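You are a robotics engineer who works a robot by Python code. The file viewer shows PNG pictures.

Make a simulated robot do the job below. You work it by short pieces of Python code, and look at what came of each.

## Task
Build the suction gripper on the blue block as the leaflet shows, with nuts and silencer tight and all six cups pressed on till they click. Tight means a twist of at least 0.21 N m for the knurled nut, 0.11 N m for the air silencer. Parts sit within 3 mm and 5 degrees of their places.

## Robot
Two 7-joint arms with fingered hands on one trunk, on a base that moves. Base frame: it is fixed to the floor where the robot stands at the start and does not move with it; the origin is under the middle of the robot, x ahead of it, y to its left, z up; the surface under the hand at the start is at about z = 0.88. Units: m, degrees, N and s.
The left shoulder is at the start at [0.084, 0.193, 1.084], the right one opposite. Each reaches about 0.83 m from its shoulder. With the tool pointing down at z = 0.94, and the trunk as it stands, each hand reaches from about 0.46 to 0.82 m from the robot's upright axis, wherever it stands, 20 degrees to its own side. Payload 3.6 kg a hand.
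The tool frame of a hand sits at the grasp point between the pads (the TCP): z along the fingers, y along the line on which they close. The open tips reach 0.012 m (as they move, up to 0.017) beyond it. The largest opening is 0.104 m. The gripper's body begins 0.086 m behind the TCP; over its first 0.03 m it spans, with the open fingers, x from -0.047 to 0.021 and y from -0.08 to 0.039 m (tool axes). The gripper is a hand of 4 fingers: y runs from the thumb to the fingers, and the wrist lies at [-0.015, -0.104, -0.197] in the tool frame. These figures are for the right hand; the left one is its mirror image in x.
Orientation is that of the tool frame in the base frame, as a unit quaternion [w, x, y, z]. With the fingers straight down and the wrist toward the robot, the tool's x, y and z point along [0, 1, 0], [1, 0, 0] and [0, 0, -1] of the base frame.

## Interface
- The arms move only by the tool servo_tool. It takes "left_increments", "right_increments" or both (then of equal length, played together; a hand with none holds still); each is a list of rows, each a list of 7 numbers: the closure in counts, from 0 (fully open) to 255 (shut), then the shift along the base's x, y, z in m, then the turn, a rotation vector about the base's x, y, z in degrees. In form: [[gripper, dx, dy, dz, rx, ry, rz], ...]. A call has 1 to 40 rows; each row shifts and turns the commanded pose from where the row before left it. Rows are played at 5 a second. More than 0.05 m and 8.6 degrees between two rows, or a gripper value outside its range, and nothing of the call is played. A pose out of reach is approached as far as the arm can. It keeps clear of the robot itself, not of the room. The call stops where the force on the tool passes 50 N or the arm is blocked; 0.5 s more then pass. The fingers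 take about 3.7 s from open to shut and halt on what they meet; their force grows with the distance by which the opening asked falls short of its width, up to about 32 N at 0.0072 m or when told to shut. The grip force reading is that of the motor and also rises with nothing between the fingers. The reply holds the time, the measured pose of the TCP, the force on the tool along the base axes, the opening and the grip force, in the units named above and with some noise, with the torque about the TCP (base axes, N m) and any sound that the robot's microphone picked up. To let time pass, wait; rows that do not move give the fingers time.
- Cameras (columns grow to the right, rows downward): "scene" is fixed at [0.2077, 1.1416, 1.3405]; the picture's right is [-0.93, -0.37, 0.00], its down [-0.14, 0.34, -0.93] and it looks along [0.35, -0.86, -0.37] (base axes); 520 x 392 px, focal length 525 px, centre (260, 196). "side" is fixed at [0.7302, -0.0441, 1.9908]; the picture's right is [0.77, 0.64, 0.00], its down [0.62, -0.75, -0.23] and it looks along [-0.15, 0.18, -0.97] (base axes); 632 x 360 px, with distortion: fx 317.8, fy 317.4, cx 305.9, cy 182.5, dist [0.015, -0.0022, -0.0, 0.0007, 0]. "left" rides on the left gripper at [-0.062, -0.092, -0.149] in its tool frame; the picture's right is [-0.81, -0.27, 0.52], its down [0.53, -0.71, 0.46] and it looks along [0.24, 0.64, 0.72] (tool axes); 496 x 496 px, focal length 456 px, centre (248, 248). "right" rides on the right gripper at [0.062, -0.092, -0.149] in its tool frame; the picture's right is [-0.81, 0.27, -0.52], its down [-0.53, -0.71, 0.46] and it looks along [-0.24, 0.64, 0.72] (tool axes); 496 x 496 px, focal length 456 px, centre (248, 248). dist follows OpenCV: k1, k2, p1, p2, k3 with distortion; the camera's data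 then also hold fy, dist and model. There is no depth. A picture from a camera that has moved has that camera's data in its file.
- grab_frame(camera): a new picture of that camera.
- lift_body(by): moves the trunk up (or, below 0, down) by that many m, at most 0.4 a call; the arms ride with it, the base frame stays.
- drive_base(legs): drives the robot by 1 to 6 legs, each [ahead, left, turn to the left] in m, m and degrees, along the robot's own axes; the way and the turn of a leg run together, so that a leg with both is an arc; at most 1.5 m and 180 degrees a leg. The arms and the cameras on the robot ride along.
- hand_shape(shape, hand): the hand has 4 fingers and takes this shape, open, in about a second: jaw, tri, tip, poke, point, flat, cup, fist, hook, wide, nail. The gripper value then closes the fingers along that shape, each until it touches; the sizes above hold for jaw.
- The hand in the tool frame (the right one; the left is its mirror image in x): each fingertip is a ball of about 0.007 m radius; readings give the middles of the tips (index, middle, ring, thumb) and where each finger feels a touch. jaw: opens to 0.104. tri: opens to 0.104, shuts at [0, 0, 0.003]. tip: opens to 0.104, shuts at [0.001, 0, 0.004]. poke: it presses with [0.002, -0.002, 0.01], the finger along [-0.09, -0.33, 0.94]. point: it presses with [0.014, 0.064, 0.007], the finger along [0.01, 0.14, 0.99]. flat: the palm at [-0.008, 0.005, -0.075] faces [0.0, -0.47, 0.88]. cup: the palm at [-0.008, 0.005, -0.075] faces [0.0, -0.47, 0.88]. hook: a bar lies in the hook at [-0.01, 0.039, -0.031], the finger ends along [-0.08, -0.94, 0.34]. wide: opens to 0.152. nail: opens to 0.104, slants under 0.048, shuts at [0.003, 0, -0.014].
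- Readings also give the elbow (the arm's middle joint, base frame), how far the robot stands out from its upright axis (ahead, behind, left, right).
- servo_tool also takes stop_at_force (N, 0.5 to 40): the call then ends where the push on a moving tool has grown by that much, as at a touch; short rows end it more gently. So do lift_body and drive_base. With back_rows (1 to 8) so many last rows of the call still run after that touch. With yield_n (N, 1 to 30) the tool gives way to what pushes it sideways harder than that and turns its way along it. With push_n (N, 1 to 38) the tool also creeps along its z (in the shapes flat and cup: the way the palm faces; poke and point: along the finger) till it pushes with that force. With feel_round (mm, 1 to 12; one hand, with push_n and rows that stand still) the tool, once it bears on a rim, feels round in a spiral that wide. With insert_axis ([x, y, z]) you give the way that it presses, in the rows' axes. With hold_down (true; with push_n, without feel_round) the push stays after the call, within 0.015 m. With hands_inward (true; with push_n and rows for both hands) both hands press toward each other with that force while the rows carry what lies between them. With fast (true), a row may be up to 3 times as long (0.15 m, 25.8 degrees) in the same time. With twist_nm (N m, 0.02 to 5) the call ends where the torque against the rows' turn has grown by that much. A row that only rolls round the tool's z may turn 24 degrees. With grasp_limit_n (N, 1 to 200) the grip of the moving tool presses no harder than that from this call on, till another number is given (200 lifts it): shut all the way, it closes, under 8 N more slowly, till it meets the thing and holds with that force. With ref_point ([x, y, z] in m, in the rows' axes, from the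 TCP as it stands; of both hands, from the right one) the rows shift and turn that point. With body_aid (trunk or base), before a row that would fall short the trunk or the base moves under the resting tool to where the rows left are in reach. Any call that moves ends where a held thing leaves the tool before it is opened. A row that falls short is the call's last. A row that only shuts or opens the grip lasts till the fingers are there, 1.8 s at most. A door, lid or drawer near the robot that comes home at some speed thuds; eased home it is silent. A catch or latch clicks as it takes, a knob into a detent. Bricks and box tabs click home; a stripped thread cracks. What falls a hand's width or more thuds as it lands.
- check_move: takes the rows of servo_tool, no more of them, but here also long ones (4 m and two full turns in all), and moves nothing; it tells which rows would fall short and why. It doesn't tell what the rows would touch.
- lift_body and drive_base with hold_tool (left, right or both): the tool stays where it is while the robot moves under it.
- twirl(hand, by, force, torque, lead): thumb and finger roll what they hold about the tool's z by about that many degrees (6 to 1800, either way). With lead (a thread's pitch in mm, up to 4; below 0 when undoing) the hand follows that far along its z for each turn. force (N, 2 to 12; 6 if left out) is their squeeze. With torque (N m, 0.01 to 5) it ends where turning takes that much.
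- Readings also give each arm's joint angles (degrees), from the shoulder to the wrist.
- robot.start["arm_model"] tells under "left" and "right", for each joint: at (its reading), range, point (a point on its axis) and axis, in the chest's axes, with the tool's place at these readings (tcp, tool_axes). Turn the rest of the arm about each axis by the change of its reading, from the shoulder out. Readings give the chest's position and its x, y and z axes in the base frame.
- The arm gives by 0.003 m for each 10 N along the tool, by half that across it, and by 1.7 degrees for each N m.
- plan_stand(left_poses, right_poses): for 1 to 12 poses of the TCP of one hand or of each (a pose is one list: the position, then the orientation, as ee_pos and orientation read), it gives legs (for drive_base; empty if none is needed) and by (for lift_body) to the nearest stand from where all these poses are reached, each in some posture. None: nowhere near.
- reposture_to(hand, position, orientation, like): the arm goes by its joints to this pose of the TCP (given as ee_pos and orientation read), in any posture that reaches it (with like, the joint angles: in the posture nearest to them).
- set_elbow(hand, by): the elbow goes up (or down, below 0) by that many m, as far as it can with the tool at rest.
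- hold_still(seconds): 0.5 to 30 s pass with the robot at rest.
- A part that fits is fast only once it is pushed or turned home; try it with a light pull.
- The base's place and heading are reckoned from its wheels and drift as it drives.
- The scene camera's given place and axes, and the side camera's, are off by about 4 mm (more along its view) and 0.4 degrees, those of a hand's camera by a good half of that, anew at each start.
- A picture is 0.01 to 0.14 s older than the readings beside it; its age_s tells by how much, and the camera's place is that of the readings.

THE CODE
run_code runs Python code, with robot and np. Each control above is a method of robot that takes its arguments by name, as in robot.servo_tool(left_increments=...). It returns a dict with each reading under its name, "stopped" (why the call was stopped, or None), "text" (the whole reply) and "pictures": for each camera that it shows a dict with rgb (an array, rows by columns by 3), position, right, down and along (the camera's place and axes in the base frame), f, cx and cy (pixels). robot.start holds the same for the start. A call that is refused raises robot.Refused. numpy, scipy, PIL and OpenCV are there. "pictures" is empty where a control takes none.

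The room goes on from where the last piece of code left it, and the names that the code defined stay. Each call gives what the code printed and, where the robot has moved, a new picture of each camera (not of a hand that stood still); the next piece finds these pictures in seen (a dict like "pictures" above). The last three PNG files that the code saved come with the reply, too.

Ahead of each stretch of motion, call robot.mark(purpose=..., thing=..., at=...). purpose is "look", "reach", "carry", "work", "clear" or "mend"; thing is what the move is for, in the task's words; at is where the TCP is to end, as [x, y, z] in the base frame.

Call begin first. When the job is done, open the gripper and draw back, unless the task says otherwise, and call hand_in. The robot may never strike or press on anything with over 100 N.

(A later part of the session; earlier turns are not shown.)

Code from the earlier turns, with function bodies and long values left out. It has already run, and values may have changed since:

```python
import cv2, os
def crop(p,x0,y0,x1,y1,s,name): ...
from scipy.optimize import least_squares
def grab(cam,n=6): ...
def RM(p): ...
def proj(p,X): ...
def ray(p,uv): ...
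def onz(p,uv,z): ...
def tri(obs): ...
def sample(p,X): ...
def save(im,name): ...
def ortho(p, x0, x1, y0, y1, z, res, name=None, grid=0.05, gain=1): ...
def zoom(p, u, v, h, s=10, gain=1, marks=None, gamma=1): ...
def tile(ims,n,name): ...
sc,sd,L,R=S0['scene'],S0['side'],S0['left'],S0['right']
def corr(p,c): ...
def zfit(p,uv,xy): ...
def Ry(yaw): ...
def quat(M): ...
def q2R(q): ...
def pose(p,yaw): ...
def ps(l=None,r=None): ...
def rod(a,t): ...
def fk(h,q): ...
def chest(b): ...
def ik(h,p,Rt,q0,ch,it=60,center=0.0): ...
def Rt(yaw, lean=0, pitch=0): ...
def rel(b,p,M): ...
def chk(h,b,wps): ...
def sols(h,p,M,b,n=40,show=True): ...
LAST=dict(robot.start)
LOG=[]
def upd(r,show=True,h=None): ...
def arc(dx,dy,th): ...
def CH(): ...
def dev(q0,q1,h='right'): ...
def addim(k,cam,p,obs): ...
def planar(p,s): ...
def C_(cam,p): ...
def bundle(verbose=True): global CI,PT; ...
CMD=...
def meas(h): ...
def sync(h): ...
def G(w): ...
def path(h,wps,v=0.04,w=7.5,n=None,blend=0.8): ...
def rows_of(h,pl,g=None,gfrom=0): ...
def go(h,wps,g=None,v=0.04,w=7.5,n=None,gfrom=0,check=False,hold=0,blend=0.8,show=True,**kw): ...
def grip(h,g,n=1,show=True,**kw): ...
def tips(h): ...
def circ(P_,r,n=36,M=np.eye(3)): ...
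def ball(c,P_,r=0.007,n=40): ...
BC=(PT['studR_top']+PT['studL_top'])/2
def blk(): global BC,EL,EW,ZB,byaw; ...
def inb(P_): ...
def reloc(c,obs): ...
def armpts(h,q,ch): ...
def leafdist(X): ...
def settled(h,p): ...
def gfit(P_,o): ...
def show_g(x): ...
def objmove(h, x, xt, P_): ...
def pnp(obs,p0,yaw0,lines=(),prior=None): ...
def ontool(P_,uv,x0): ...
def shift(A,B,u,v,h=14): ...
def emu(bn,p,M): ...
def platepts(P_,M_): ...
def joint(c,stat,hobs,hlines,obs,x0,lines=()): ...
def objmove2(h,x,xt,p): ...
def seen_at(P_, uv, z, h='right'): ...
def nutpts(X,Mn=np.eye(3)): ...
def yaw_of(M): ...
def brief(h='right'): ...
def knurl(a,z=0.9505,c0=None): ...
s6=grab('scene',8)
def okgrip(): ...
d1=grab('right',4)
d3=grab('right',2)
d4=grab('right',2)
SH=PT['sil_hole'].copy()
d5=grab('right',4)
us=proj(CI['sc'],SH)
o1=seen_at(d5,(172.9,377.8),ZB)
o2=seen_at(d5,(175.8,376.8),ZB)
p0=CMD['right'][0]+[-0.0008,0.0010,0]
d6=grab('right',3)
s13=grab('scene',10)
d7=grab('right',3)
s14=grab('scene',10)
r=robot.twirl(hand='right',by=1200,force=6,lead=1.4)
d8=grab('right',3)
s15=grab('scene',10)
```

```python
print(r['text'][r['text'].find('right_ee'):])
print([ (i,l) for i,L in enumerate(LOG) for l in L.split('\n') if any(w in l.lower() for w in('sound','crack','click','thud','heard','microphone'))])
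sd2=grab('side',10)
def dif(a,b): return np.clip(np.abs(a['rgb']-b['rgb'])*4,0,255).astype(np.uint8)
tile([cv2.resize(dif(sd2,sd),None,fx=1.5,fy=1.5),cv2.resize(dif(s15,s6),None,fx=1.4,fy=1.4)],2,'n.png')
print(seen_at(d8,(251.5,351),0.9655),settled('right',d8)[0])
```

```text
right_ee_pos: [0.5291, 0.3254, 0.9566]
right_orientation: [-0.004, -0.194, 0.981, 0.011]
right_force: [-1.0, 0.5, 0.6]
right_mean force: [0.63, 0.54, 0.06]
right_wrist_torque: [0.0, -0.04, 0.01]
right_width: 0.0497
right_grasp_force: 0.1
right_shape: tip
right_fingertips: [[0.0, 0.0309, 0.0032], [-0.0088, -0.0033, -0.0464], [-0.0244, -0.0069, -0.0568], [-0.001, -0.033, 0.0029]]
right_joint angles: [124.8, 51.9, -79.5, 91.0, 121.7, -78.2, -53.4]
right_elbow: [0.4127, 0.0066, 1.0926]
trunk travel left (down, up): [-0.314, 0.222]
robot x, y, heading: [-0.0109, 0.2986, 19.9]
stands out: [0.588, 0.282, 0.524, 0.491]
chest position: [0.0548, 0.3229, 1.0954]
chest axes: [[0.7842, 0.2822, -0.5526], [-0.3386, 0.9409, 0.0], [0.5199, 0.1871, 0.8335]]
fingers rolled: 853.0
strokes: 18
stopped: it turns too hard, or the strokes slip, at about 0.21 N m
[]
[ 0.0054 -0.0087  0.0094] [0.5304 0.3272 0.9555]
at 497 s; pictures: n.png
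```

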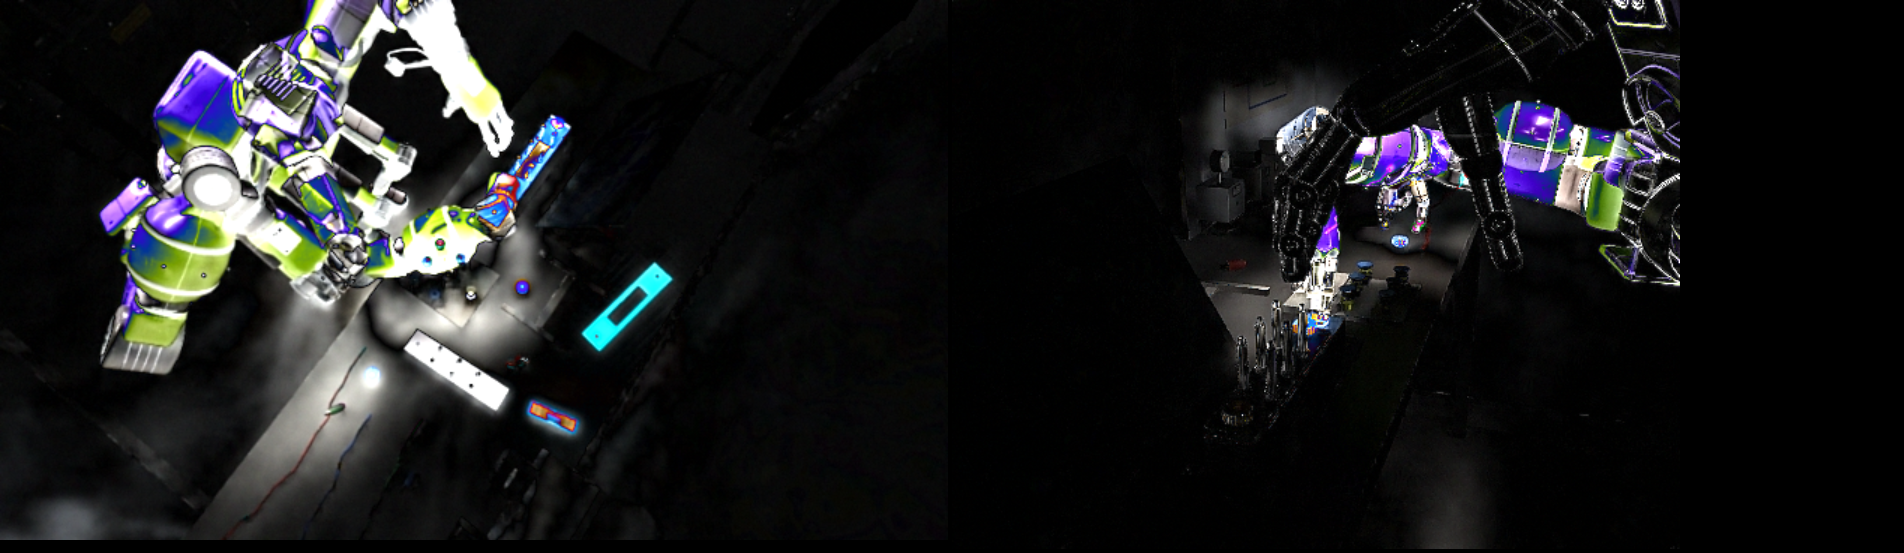

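```python
def fit_top(a,left,top,z,r_=0.0105,x0=None):
    c=C_('right',a); p,M=settled('right',a); pz=(p[2]+a.get('pz',p[2]))/2
    def res(x):
        U=proj(c,circ(np.r_[p[:2]+x,z+p[2]-pz],r_,180)); return [U[:,0].min()-left,U[:,1].min()-top]
    s=least_squares(res,[0,0],x_scale=.001); return s.x,(M.T@np.r_[s.x,0])
d3['pz']=0.9258; d8['pz']=0.9566
print(fit_top(d3,234.5,302.3,0.9324),fit_top(d8,228,323,0.9655))
sync('right'); CMD['right'][0]=(meas('right')[0]+settled('right',d8)[0])/2; CMD['right'][2]=G(0.05)
tg=np.r_[CMD['right'][0][:2]+fit_top(d8,228,323,0.9655)[0],0.959]; print(tg)
robot.mark(purpose='mend',thing='air silencer',at=list(tg))
r=go('right',[(tg,Rt(95,0,-1.5))],g=G(0.036),gfrom=0.3,v=0.004,w=5,stop_at_force=5,check=True,show=False); brief()
d9=grab('right',3); s16=grab('scene',10)
tile([zoom(d3,235,335,50,5.4),zoom(d9,235,335,50,5.4),zoom(s16,us[0],us[1]-12,27,10,marks=proj(CI['sc'],circ(SH+[0,0,0.0417],0.01,12)))],3,'n.png')
```

```text
(array([ 0.0026, -0.001 ]), array([-0.002 ,  0.0019,  0.0001])) (array([ 0.0053, -0.008 ]), array([-0.0019, -0.0094, -0.0002]))
[0.5351 0.3183 0.959 ]
t 498.4 yaw 94.9 p [0.5338 0.3189 0.9595] Ftool [-0.3  0.3  0.1] T [0.0, -0.01, -0.01] w 0.0325 g 0.1 idx [ 0.5 21.1  4.4] th [ -1.3 -23.4   3.3] None
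at 498 s; pictures: scene, right, side, n.png
```

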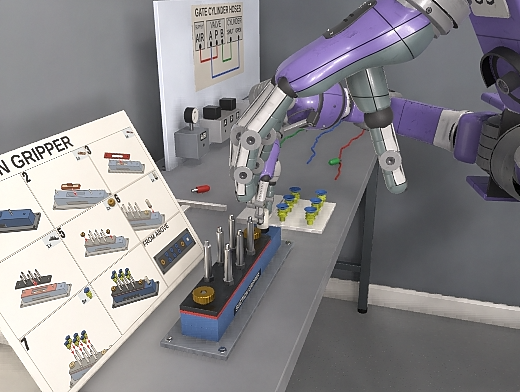

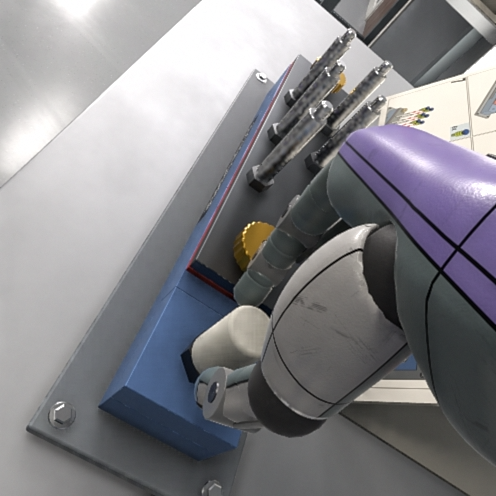

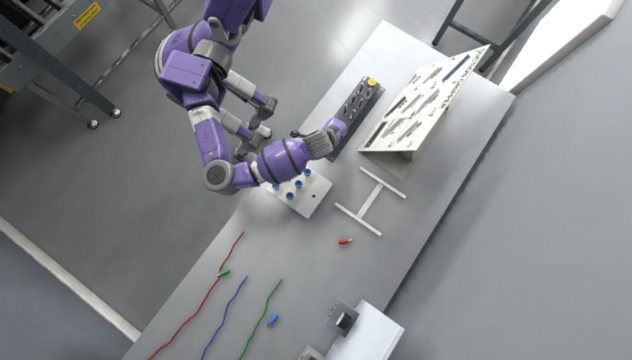

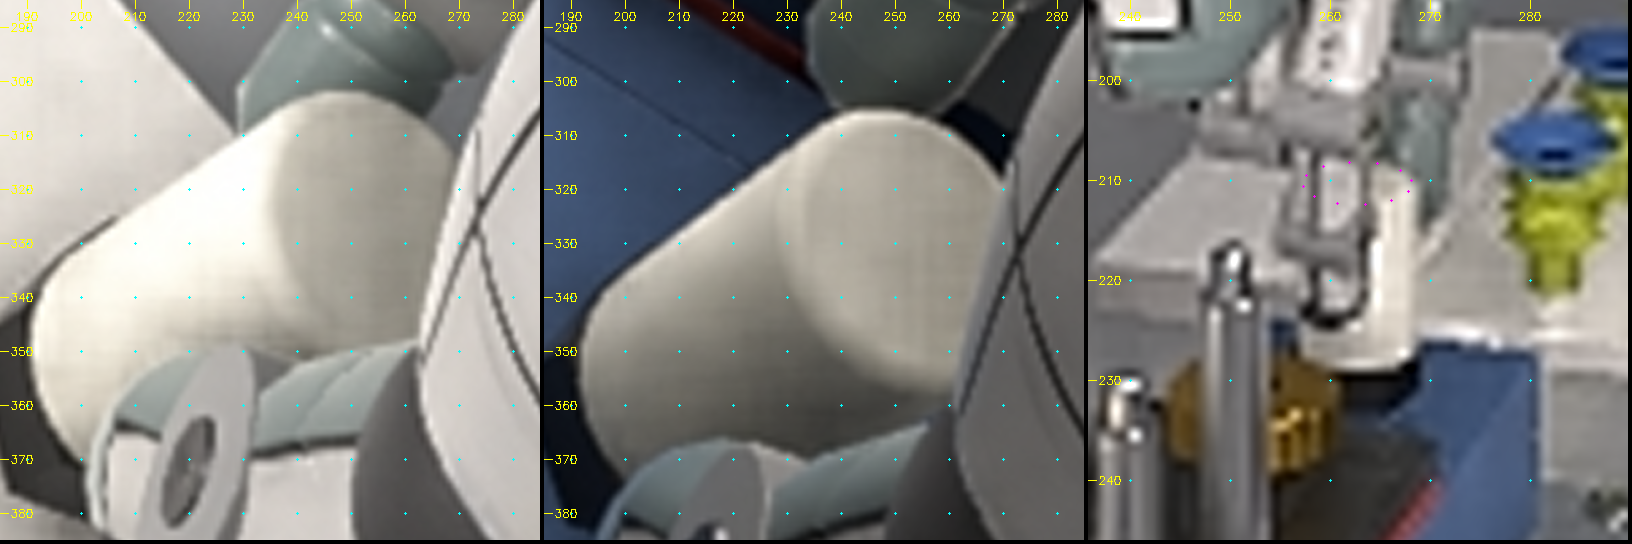

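```python
robot.mark(purpose='work',thing='air silencer',at=list(tg))
r=go('right',[(CMD['right'][0]+[0.0003,-0.0006,0],None)],g=G(0.008),n=1,hold=5,grasp_limit_n=20,show=False); brief(); print(LAST['right_touch'])
ims=[grab('right',2)]; TT=[]
if okgrip():
  for y,n_ in ((88,4),(84,2),(81,2),(78,2),(75,2),(72,2)):
    r=go('right',[(CMD['right'][0],Rt(y,0,-1.5))],n=n_,hold=2,show=False); brief(); ims.append(grab('right',2)); TT.append(LAST['right_wrist_torque'][2])
    if not okgrip() or TT[-1]>0.165 or (len(TT)>1 and np.mean(TT[-2:])>0.145): break
  for k in range(2): r=robot.hold_still(seconds=0.5); upd(r,False); brief()
  ims.append(grab('right',2))
print(LAST['right_touch'])
tile([zoom(a,215,345,45,4,gamma=0.6) for a in ims],4,'n.png')
```

```text
t 500.4 yaw 94.9 p [0.5344 0.3189 0.9584] Ftool [ 1.9  1.  -1.4] T [0.02, 0.04, -0.01] w 0.0171 g 20.4 idx [-0.3 15.4  3.9] th [  0.4 -15.1   1.6] None
[[0.0, 0.011, 0.0043], None, None, [-0.0001, -0.0113, 0.0038]]
t 501.7 yaw 87.8 p [0.5338 0.3198 0.9591] Ftool [ 3.4  0.9 -0.1] T [-0.01, 0.01, 0.06] w 0.0163 g 20.2 idx [-0.3 14.4  4.4] th [ -0.7 -15.3   1.6] None
t 503.0 yaw 83.6 p [0.5361 0.3181 0.9596] Ftool [-0.4 -1.8 -0.1] T [0.04, -0.02, -0.03] w 0.0183 g 20.0 idx [ 9.  11.9  4.2] th [  0.2 -13.7   1.9] None
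t 503.5 yaw 84.3 p [0.5299 0.3211 0.9589] Ftool [ 8.6  4.2 -0.1] T [-0.01, 0.03, 0.05] w 0.017 g 18.4 idx [ 0.3 12.   3.2] th [  8.1 -10.2   1. ] None
t 504.0 yaw 84.3 p [0.5301 0.3228 0.9582] Ftool [10.7  7.5 -0.2] T [0.06, -0.04, 0.05] w 0.0114 g 19.5 idx [1.9 9.4 3.3] th [10.1  0.1 -1.4] None
[[-0.0008, 0.0061, 0.0025], None, None, [0.0039, -0.0033, -0.0066]]
at 504 s; pictures: scene, right, side, n.png
```

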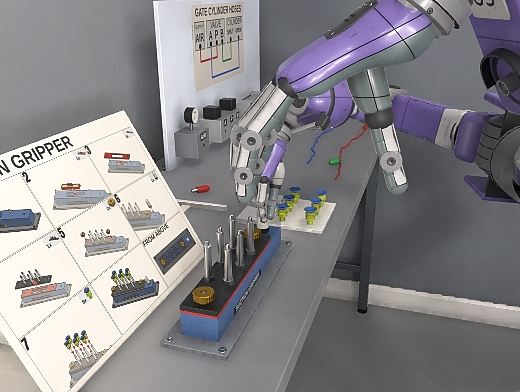

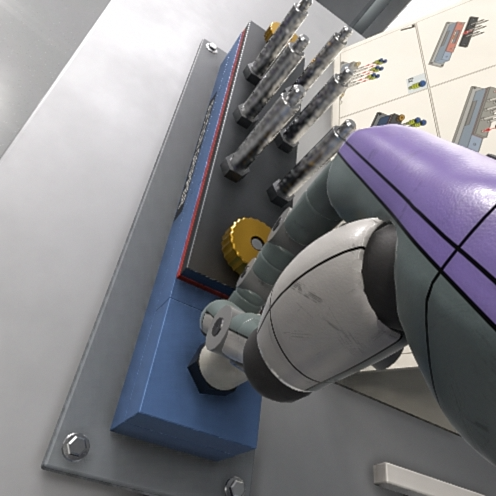

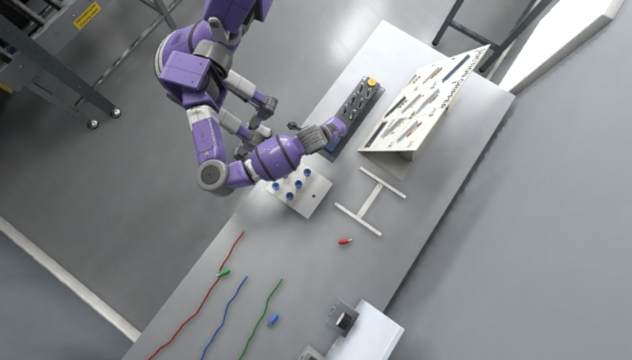

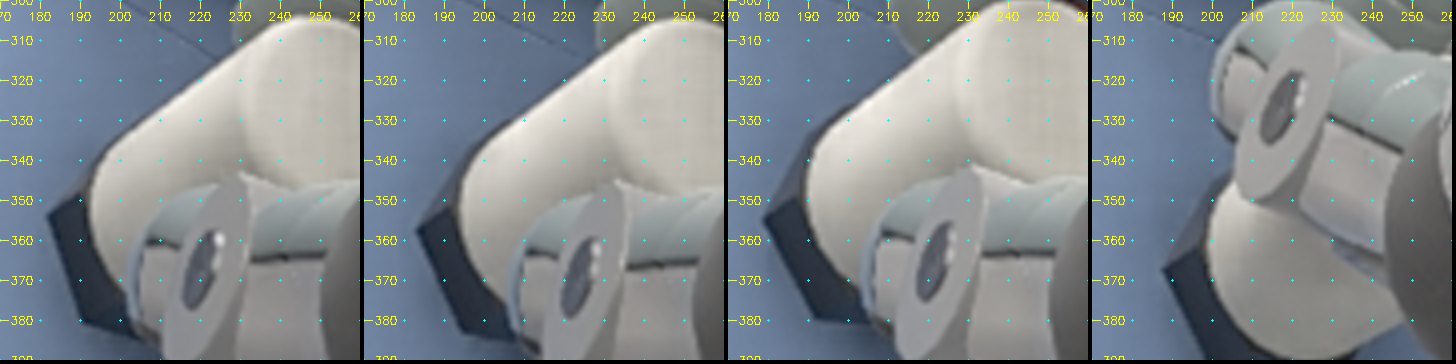

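```python
robot.mark(purpose='mend',thing='air silencer',at=[0.5365,0.3183,0.959])
r=grip('right',G(0.038),n=2,show=False); brief()
r=go('right',[(CMD['right'][0]+[0.0010,0.0004,0],Rt(90,0,-1.5))],n=2,show=False); brief()
d10=grab('right',3); s17=grab('scene',10)
print(CMD['right'][0],settled('right',d10)[0])
tile([zoom(a,225,340,50,5.4,gamma=0.7) for a in (d7,d9,d10)],3,'n.png')
```

```text
t 507.1 yaw 84.5 p [0.5272 0.3264 0.9599] Ftool [ 0.5 -0.2  1.2] T [-0.03, 0.01, 0.0] w 0.0319 g 0.1 idx [ 0.  28.1  5.7] th [  0.4 -28.6   3.1] None
t 508.1 yaw 89.9 p [0.5363 0.3201 0.9592] Ftool [-0.3 -1.1  0.6] T [0.0, -0.04, -0.01] w 0.027 g 0.0 idx [-1.8 30.8  5.2] th [  0.1 -27.1   2.5] None
[0.5364 0.3181 0.959 ] [0.5378 0.3194 0.9573]
at 514 s; pictures: scene, right, side, n.png
```

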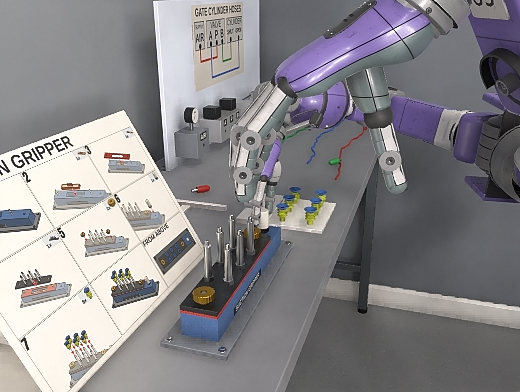

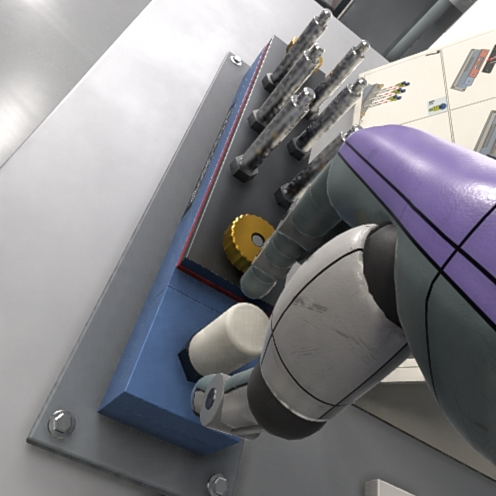

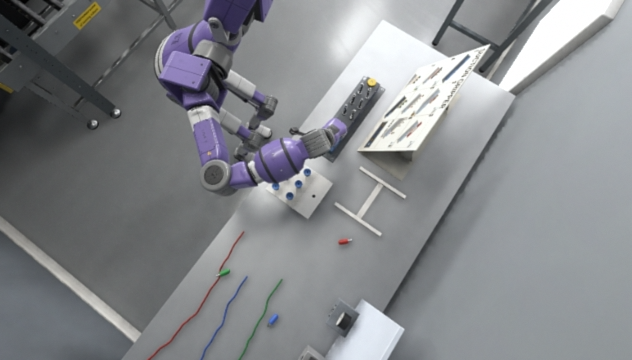

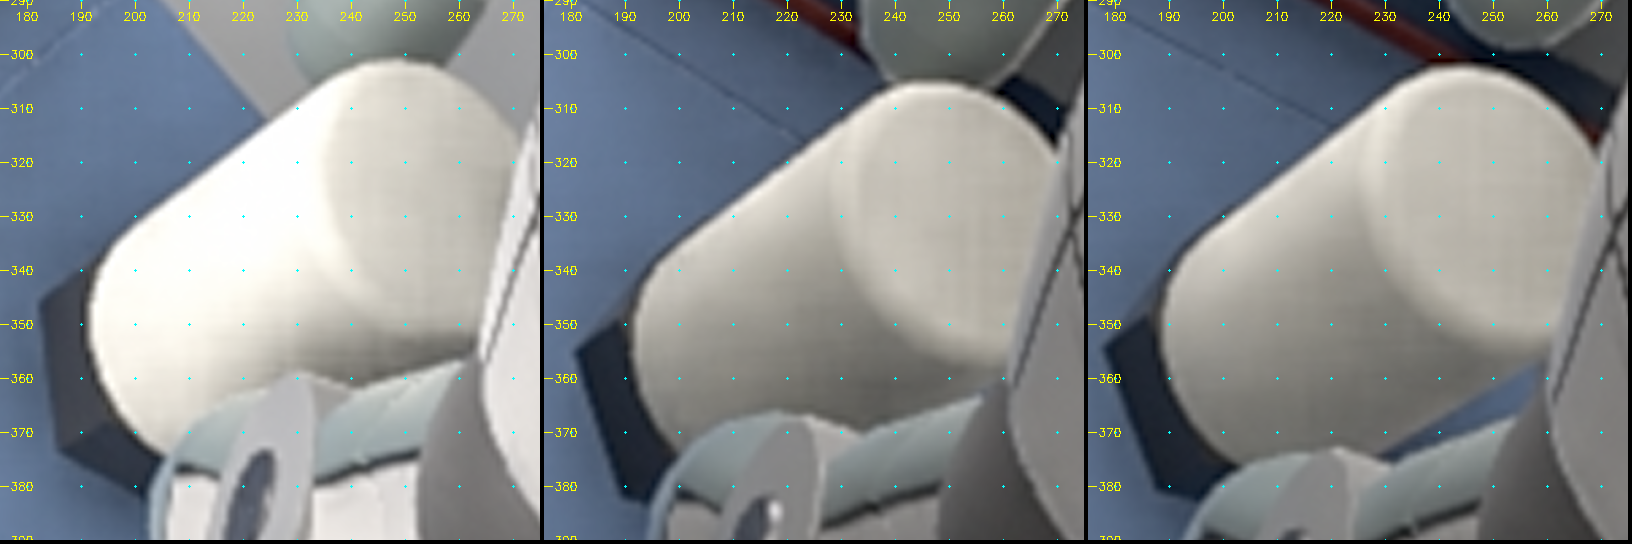

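```python
r=robot.hold_still(seconds=0.5); upd(r,False); brief(); print(LAST['right_fingertips'])
e1=grab('right',1); e2=grab('right',1)
tile([zoom(a,270,320,110,2.5,gamma=0.7) for a in (d1,e1,e2)],3,'n.png')
```

```text
t 517.0 yaw 89.9 p [0.5362 0.3202 0.9594] Ftool [-0.2  1.  -0.6] T [0.04, 0.01, 0.02] w 0.027 g 0.0 idx [-1.8 30.8  5.2] th [  0.1 -27.1   2.5] None
[[-0.0018, 0.0308, 0.0052], [-0.0091, -0.0043, -0.0477], [-0.025, -0.0077, -0.0544], [0.0001, -0.0271, 0.0025]]
at 518 s; pictures: scene, side, n.png
```

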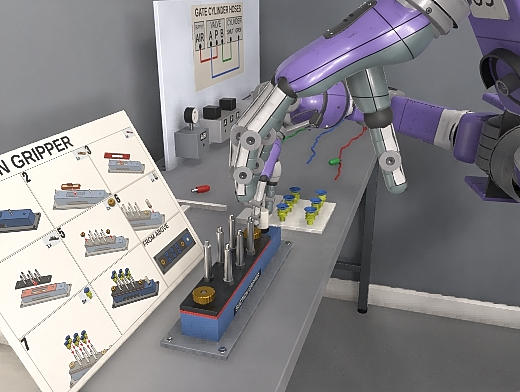

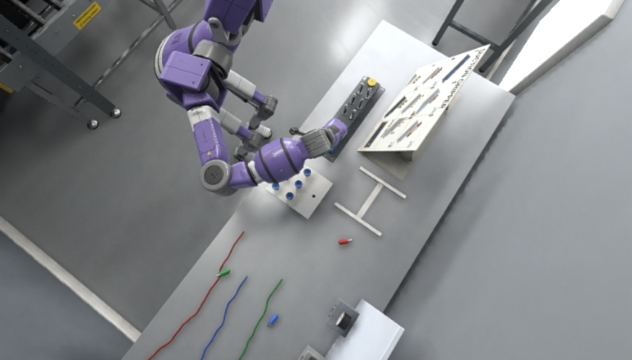

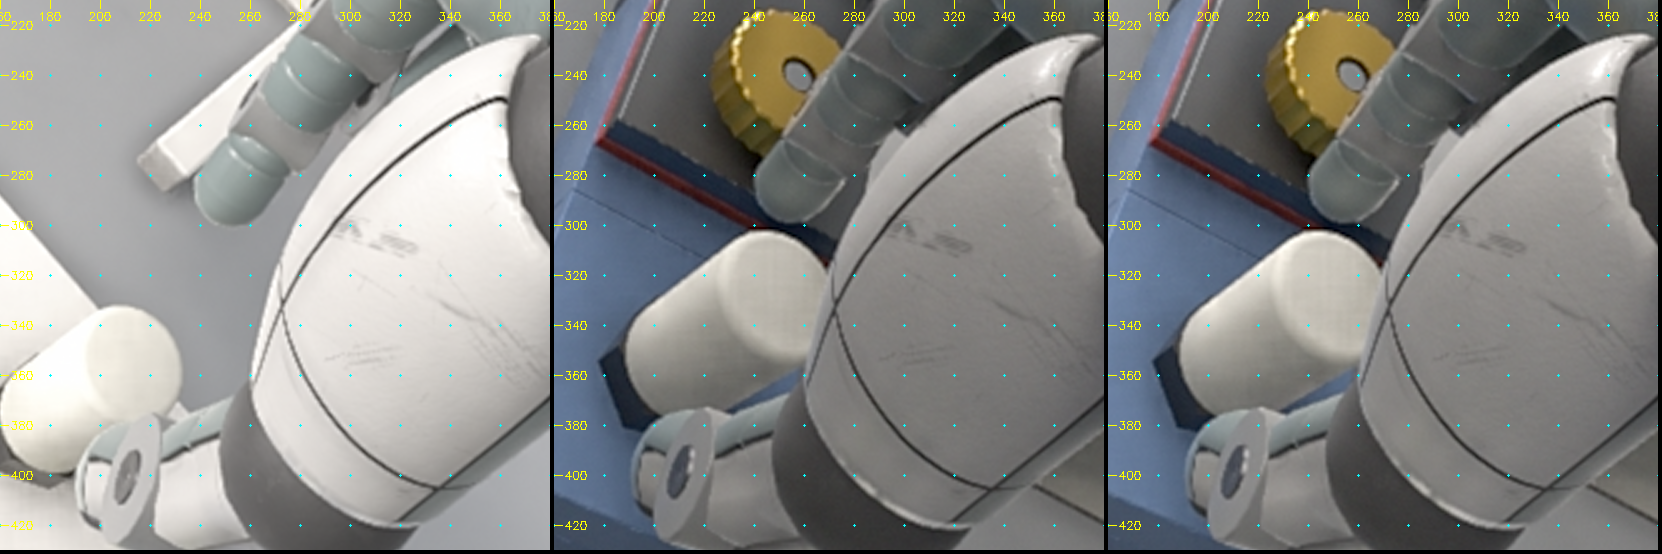

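```python
r=go('right',[(CMD['right'][0],Rt(52,0,-1.5))],g=G(0.06),gfrom=0.35,w=7,show=False); brief(); print(LAST['right_fingertips'])
e1=grab('right',2)
tile([zoom(a,270,320,110,2.5,gamma=0.7) for a in (d1,e1)]+[zoom(e1,225,340,50,5.4,gamma=0.7)],3,'n.png')
```

```text
t 522.2 yaw 51.6 p [0.5349 0.319  0.96  ] Ftool [ 0.8 -0.3 -0.1] T [0.01, -0.02, -0.01] w 0.0783 g 0.1 idx [-2.4 39.9  7.3] th [  0.1 -38.3   2.9] None
[[-0.0024, 0.0399, 0.0073], [-0.0091, -0.0043, -0.0477], [-0.025, -0.0077, -0.0544], [0.0001, -0.0383, 0.0029]]
at 523 s; pictures: scene, right, side, n.png
```

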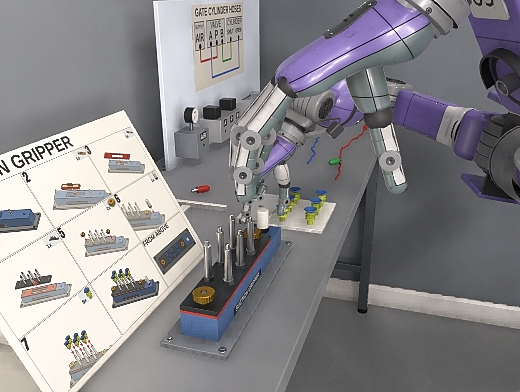

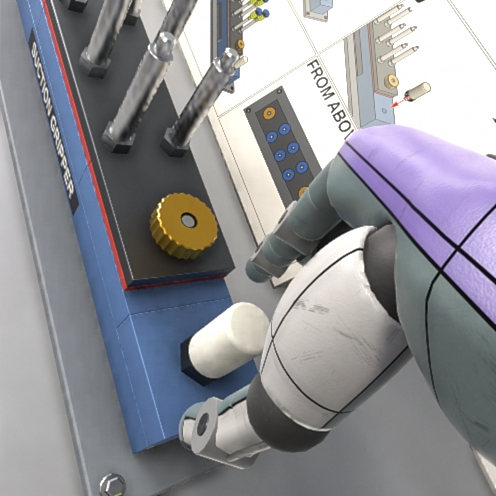

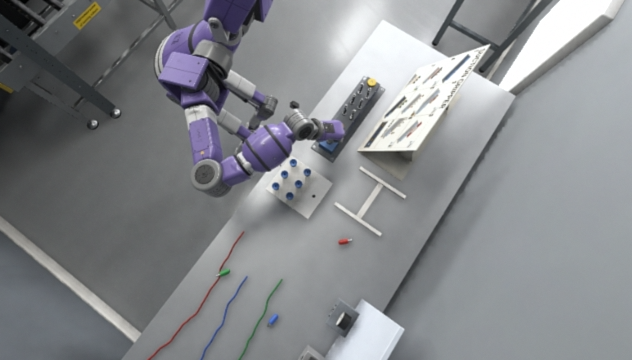

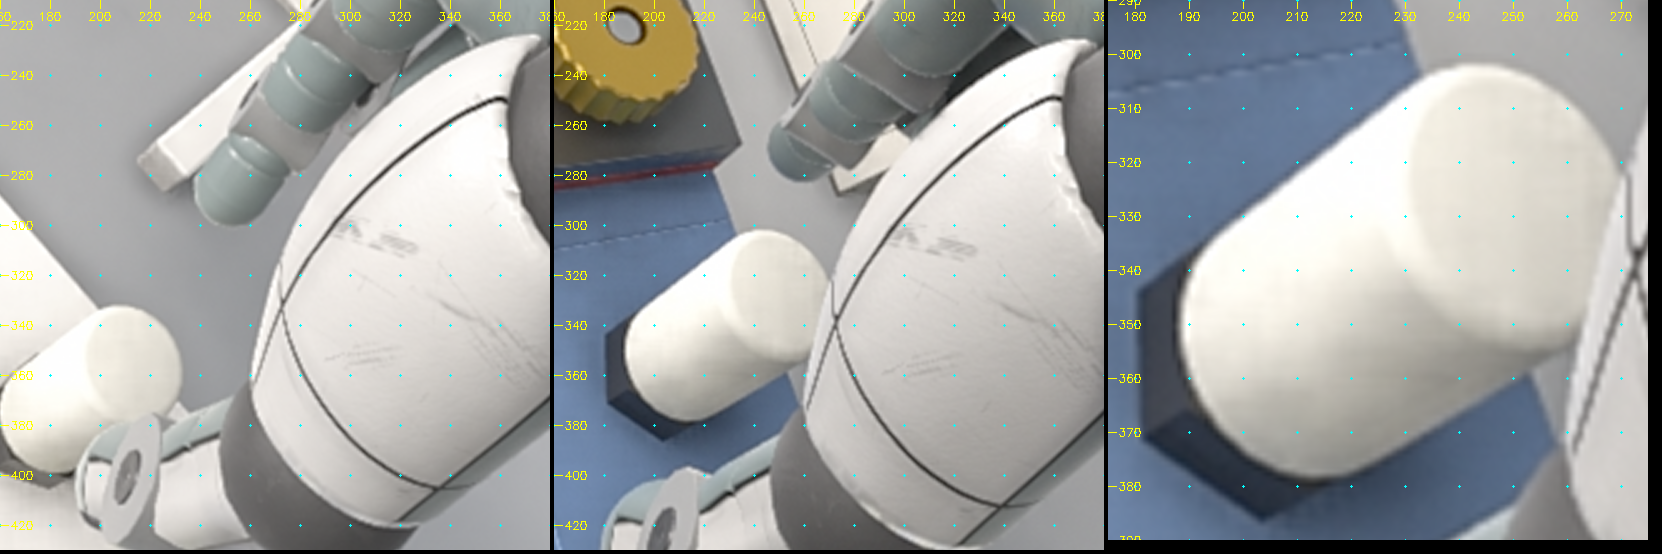

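```python
fr=[]
for k in range(6):
    rr=robot.grab_frame(camera='right'); fr.append(rr['pictures']['right'])
print(rr['text'][:300])
fs=[robot.grab_frame(camera='scene')['pictures']['scene'] for k in range(3)]
tile([zoom(a,280,260,50,3.5,gamma=0.7) for a in fr]+[zoom(a,260,205,30,5.8) for a in fs],3,'n.png')
```

```text
taken
at 529 s; pictures: n.png
```

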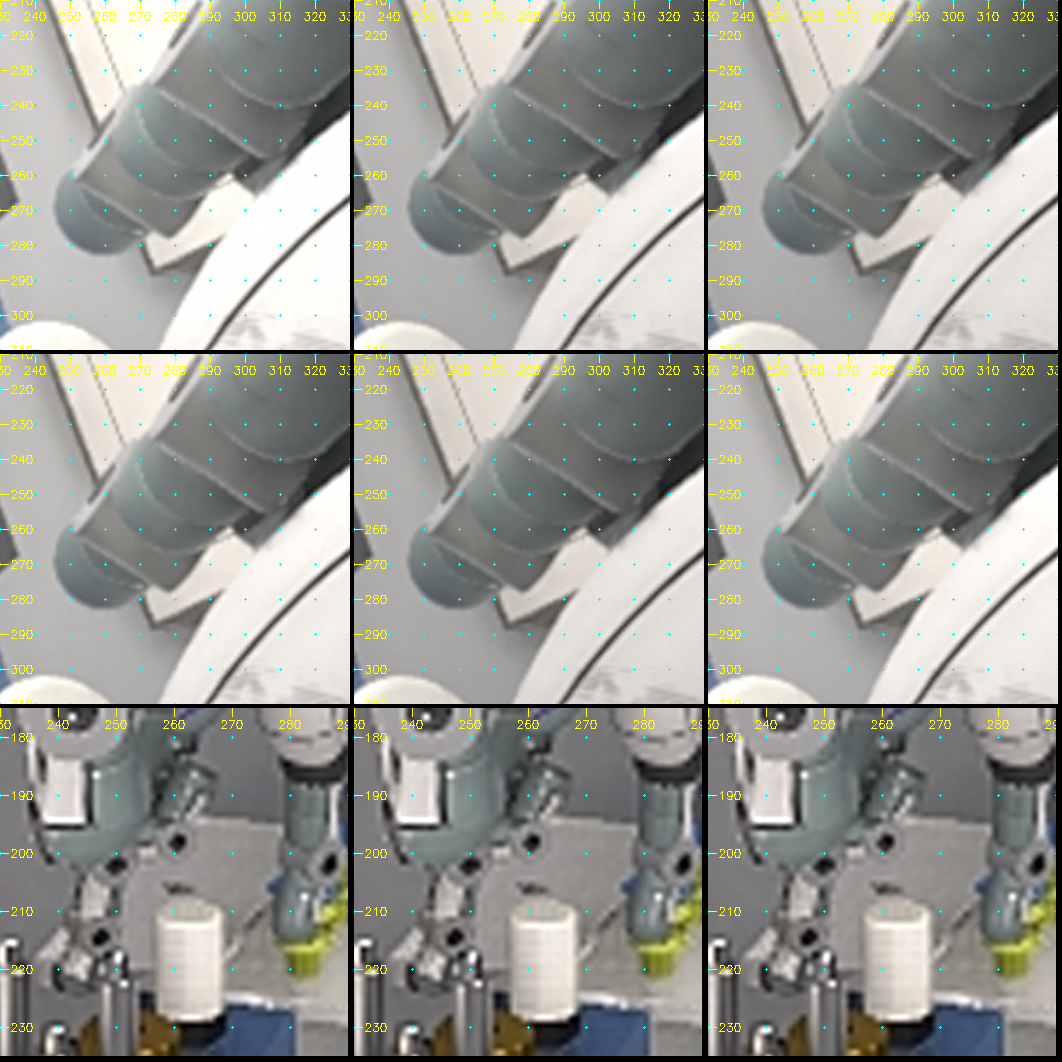

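```python
r=robot.hand_shape(shape='tip',hand='right'); upd(r,False); brief(); print(LAST['right_fingertips']); CMD['right'][2]=0
e1=grab('right',1); s18=grab('scene',2)
tile([zoom(e1,270,300,110,2.5,gamma=0.7),zoom(s18,260,205,40,6.8)],3,'n.png')
```

```text
t 532.0 yaw 51.7 p [0.5348 0.319  0.9599] Ftool [-0.2  0.4  0.3] T [-0.01, -0.04, -0.01] w 0.094 g 0.1 idx [-0.7 57.3  2.7] th [ -0.1 -58.7   1.2] None
[[-0.0007, 0.0573, 0.0027], [-0.0091, -0.0043, -0.0477], [-0.025, -0.0077, -0.0544], [-0.0001, -0.0587, 0.0012]]
at 534 s; pictures: scene, right, side, n.png
```

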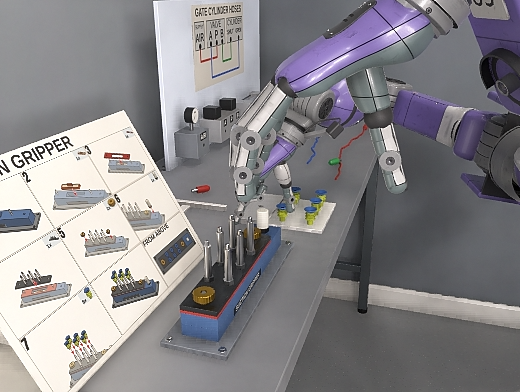

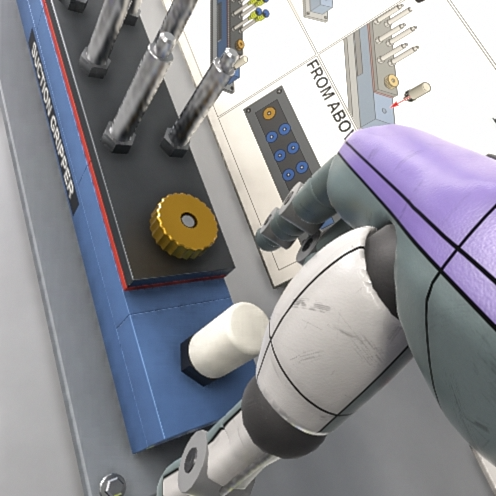

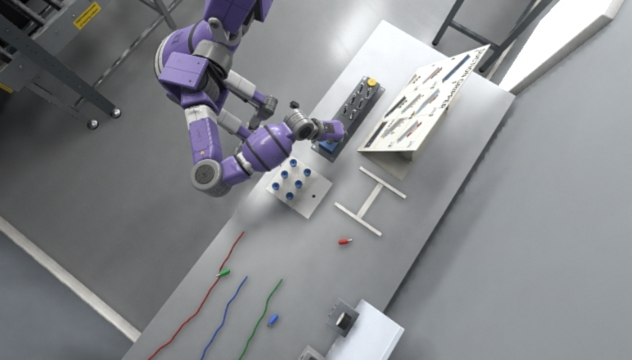

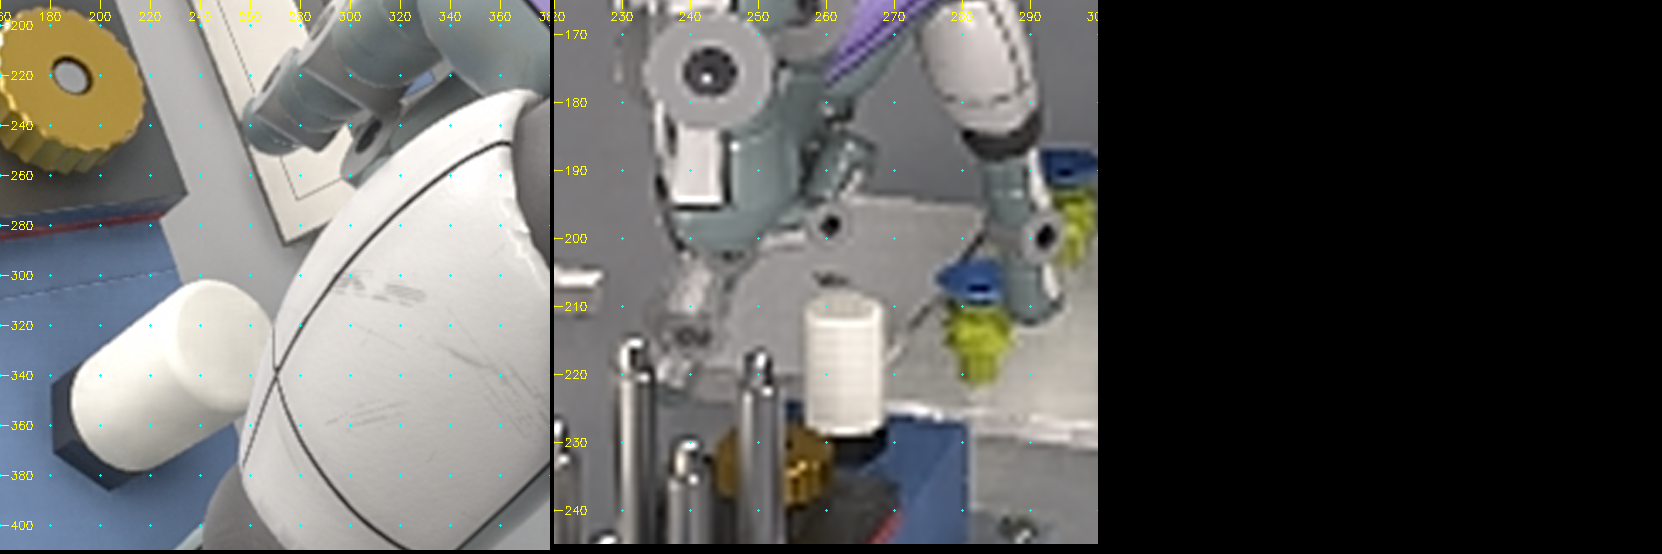

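```python
robot.mark(purpose='reach',thing='air silencer',at=[0.5365,0.319,0.959])
r=grip('right',G(0.008),n=5,grasp_limit_n=10,show=False); brief(); print(LAST['right_touch'])
r=robot.hold_still(seconds=0.5); upd(r,False); brief()
e1=grab('right',1); s18=grab('scene',2)
tile([zoom(d4,250,320,70,3.9,gamma=0.7),zoom(e1,250,320,70,3.9,gamma=0.7),zoom(s18,260,205,30,9)],3,'n.png')
```

```text
t 537.4 yaw 51.7 p [0.5348 0.3192 0.9596] Ftool [ 0.   0.  -0.4] T [0.01, -0.01, 0.01] w 0.0166 g 10.3 idx [-0.1 14.7  3.9] th [  0.3 -15.    2.9] None
[[-0.0002, 0.0114, 0.0042], None, None, [-0.0008, -0.012, 0.0022]]
t 538.0 yaw 51.7 p [0.5348 0.3192 0.9596] Ftool [ 0.2 -0.3  0.4] T [0.01, -0.03, -0.04] w 0.0166 g 10.5 idx [-0.1 14.7  3.9] th [  0.3 -15.    2.9] None
at 538 s; pictures: scene, right, side, n.png
```

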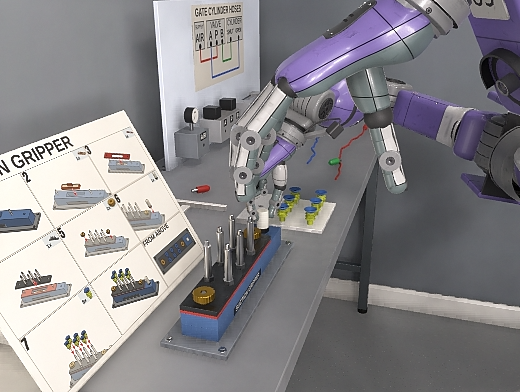

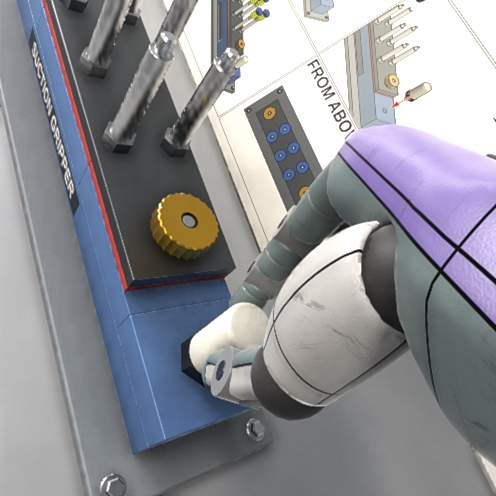

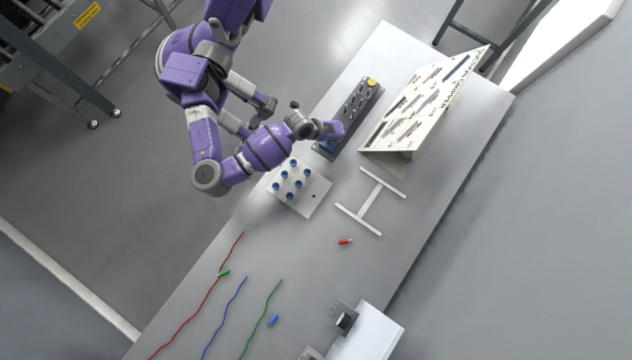

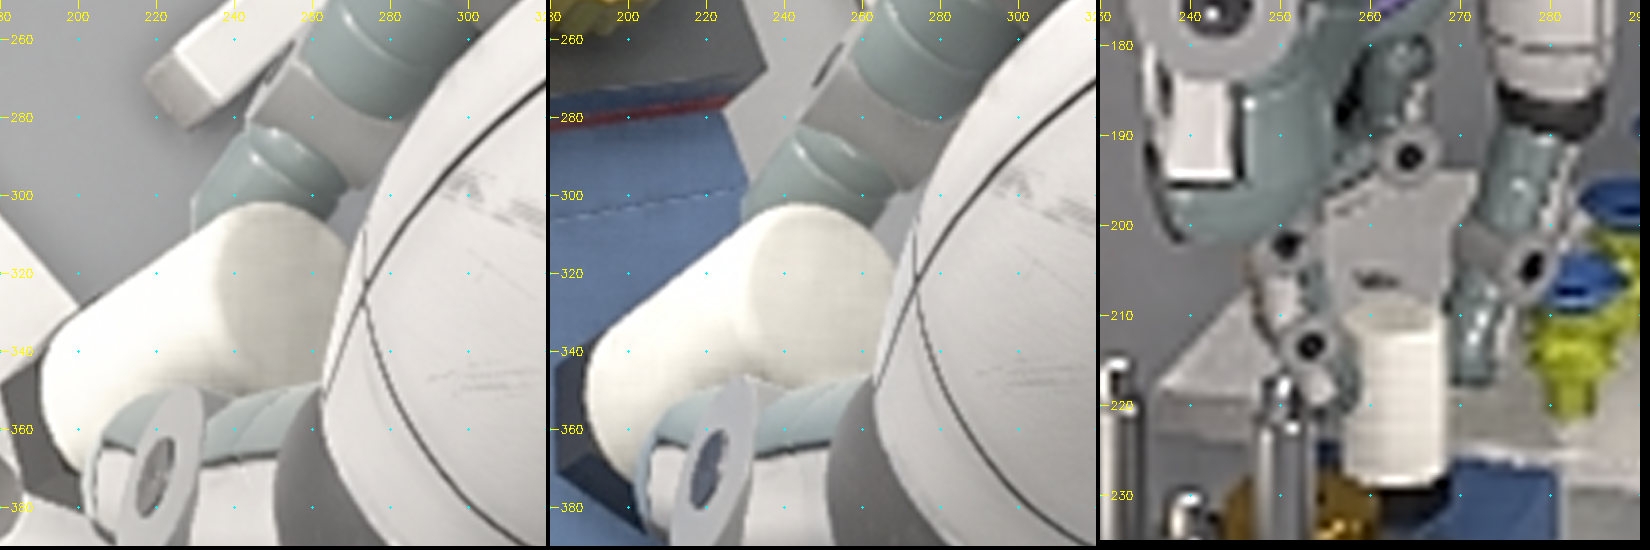

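```python
robot.mark(purpose='work',thing='air silencer',at=[0.5365,0.319,0.959])
ims=[e1]; TT=[]
for y,n_ in ((46,3),(42,2),(38,2),(35,2),(32,2)):
    r=go('right',[(CMD['right'][0],Rt(y,0,-1.5))],n=n_,hold=1,show=False,grasp_limit_n=14); brief(); ims.append(grab('right',1)); TT.append(LAST['right_wrist_torque'][2])
    if not okgrip(): r=grip('right',G(0.036),n=2,show=False); brief(); break
    if TT[-1]>0.165 or (len(TT)>1 and np.mean(TT[-2:])>0.145): break
tile([zoom(a,215,345,45,4,gamma=0.6) for a in ims],3,'n.png')
```

```text
t 538.8 yaw 46.0 p [0.5343 0.3199 0.9587] Ftool [ 0.8 -0.1 -0.1] T [-0.02, -0.03, 0.05] w 0.0174 g 13.5 idx [-0.1 14.7  3.9] th [ -1.9 -14.8   1.8] None
t 539.6 yaw 42.0 p [0.5346 0.3199 0.9587] Ftool [1.2 0.3 0.6] T [-0.01, 0.02, 0.05] w 0.0172 g 14.2 idx [-0.1 14.7  3.9] th [ -2.6 -16.1   1.8] None
t 540.3 yaw 38.3 p [0.5346 0.3198 0.9587] Ftool [ 2.   0.7 -0.1] T [0.07, -0.04, 0.08] w 0.0168 g 13.8 idx [-0.1 15.5  3.2] th [ -2.1 -15.4   2.3] None
t 541.3 yaw 35.2 p [0.5354 0.3209 0.9595] Ftool [ 2.7  1.7 -0.1] T [0.0, 0.01, 0.16] w 0.0172 g 13.8 idx [-0.1 15.5  3.2] th [ -2.5 -15.9   2. ] None
t 542.0 yaw 32.2 p [0.5357 0.3205 0.9594] Ftool [1.8 0.5 0. ] T [0.02, 0.01, 0.17] w 0.0177 g 13.9 idx [-0.1 15.5  3.2] th [ -1.2 -14.9   1.7] None
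at 542 s; pictures: scene, right, side, n.png
```

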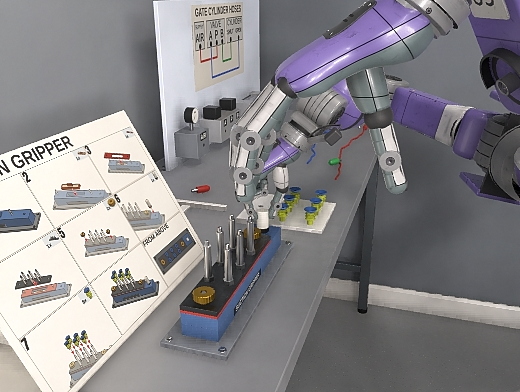

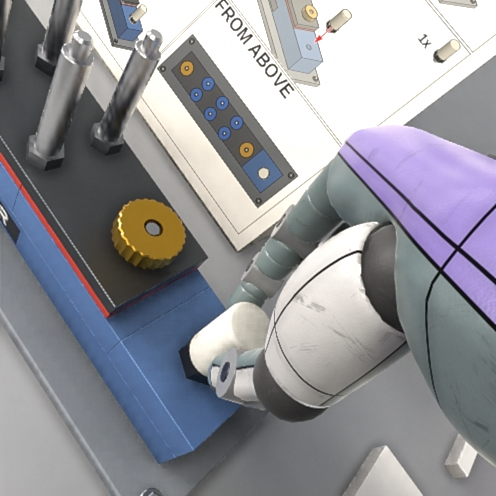

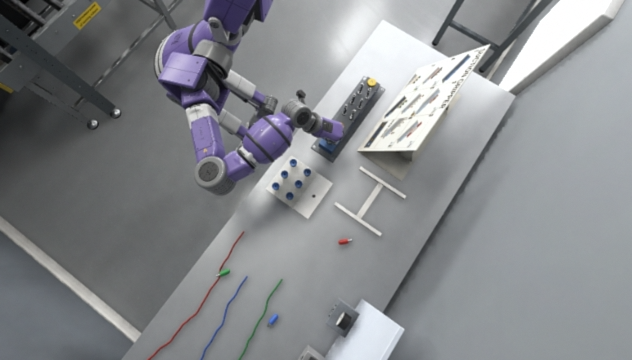

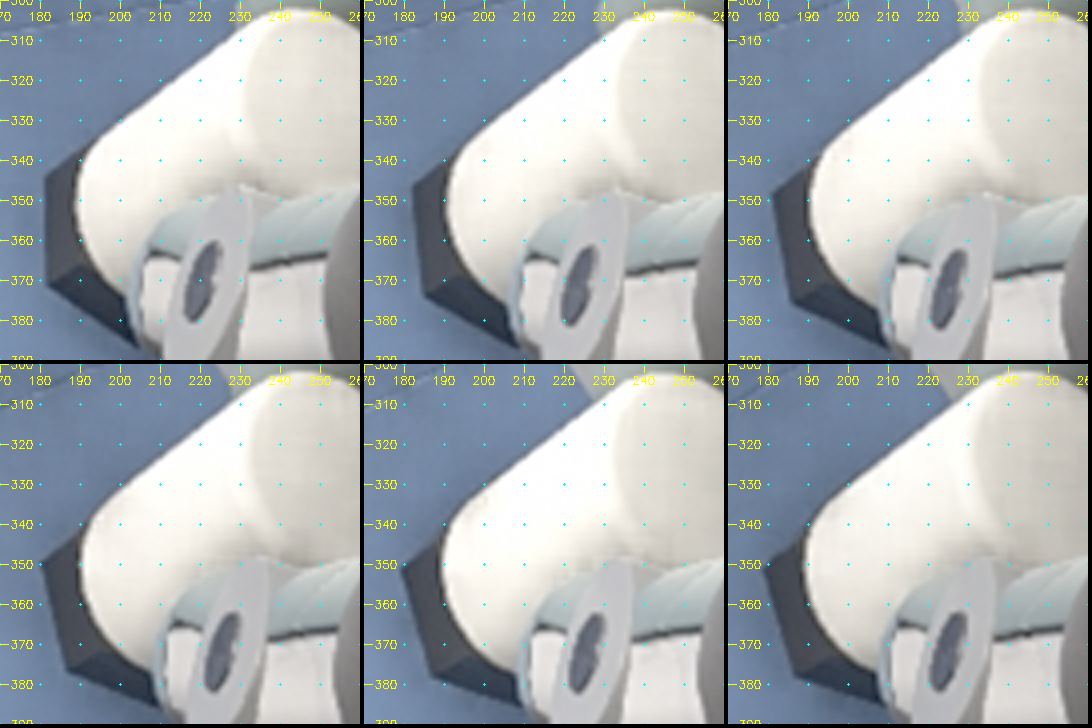

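```python
r=robot.hold_still(seconds=0.5); upd(r,False); brief()
KS=grab('right',2)
robot.mark(purpose='clear',thing='air silencer',at=[0.536,0.319,1.0])
r=go('right',[(CMD['right'][0],Rt(38,0,-1.5))],g=G(0.037),n=3,show=False); brief()
e5=grab('right',3); s19=grab('scene',12)
for k in ('cupFR','cupFM','cupFL','cupNR','cupNM','cupNL'): print(k,PT[k])
STM={w+l:np.r_[(np.r_[BC[:2],0]+EL*(L-0.7)/1000+EW*W/1000)[:2],1.0013] for w,W in (('F',16.9),('N',-15.2)) for l,L in (('R',-50),('M',0),('L',50))}
print(STM)
out=[]
for a in (e5,d10,d5):
    c=C_('right',a)
    for k,X in STM.items():
        uv=proj(c,X)
        if 3<uv[0]<490 and 3<uv[1]<490:
            z=zoom(a,int(uv[0]),int(uv[1]),15,9,marks=proj(c,circ(X,0.0025,10))); cv2.putText(z,k,(200,250),0,0.8,(255,0,0),2); out.append(z)
tile(out,6,'n.png')
tile([zoom(s19,228,232,30,14,marks=proj(CI['sc'],np.array(list(STM.values()))))],1,'m.png')
```

```text
t 542.5 yaw 32.2 p [0.5357 0.3205 0.9594] Ftool [ 0.1 -0.3 -0.5] T [0.03, 0.0, 0.18] w 0.0177 g 14.3 idx [-0.1 15.5  3.2] th [ -1.9 -16.6   2. ] None
t 543.6 yaw 37.7 p [0.5355 0.3208 0.9597] Ftool [-0.4 -0.1  0.3] T [-0.01, -0.02, 0.03] w 0.0339 g 0.1 idx [-0.2 24.5  4.4] th [ -0.6 -24.4   2.7] None
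cupFR [0.5546 0.0784 0.92  ]
cupFM [0.5517 0.1296 0.92  ]
cupFL [0.5483 0.1814 0.9199]
cupNR [0.495 0.074 0.92 ]
cupNM [0.492  0.1258 0.92  ]
cupNL [0.4884 0.1774 0.9199]
{'FR': array([0.5478, 0.4329, 1.0013]), 'FM': array([0.5444, 0.4828, 1.0013]), 'FL': array([0.5411, 0.5327, 1.0013]), 'NR': array([0.5157, 0.4308, 1.0013]), 'NM': array([0.5124, 0.4807, 1.0013]), 'NL': array([0.5091, 0.5306, 1.0013])}
at 544 s; pictures: scene, right, side, n.png, m.png
```

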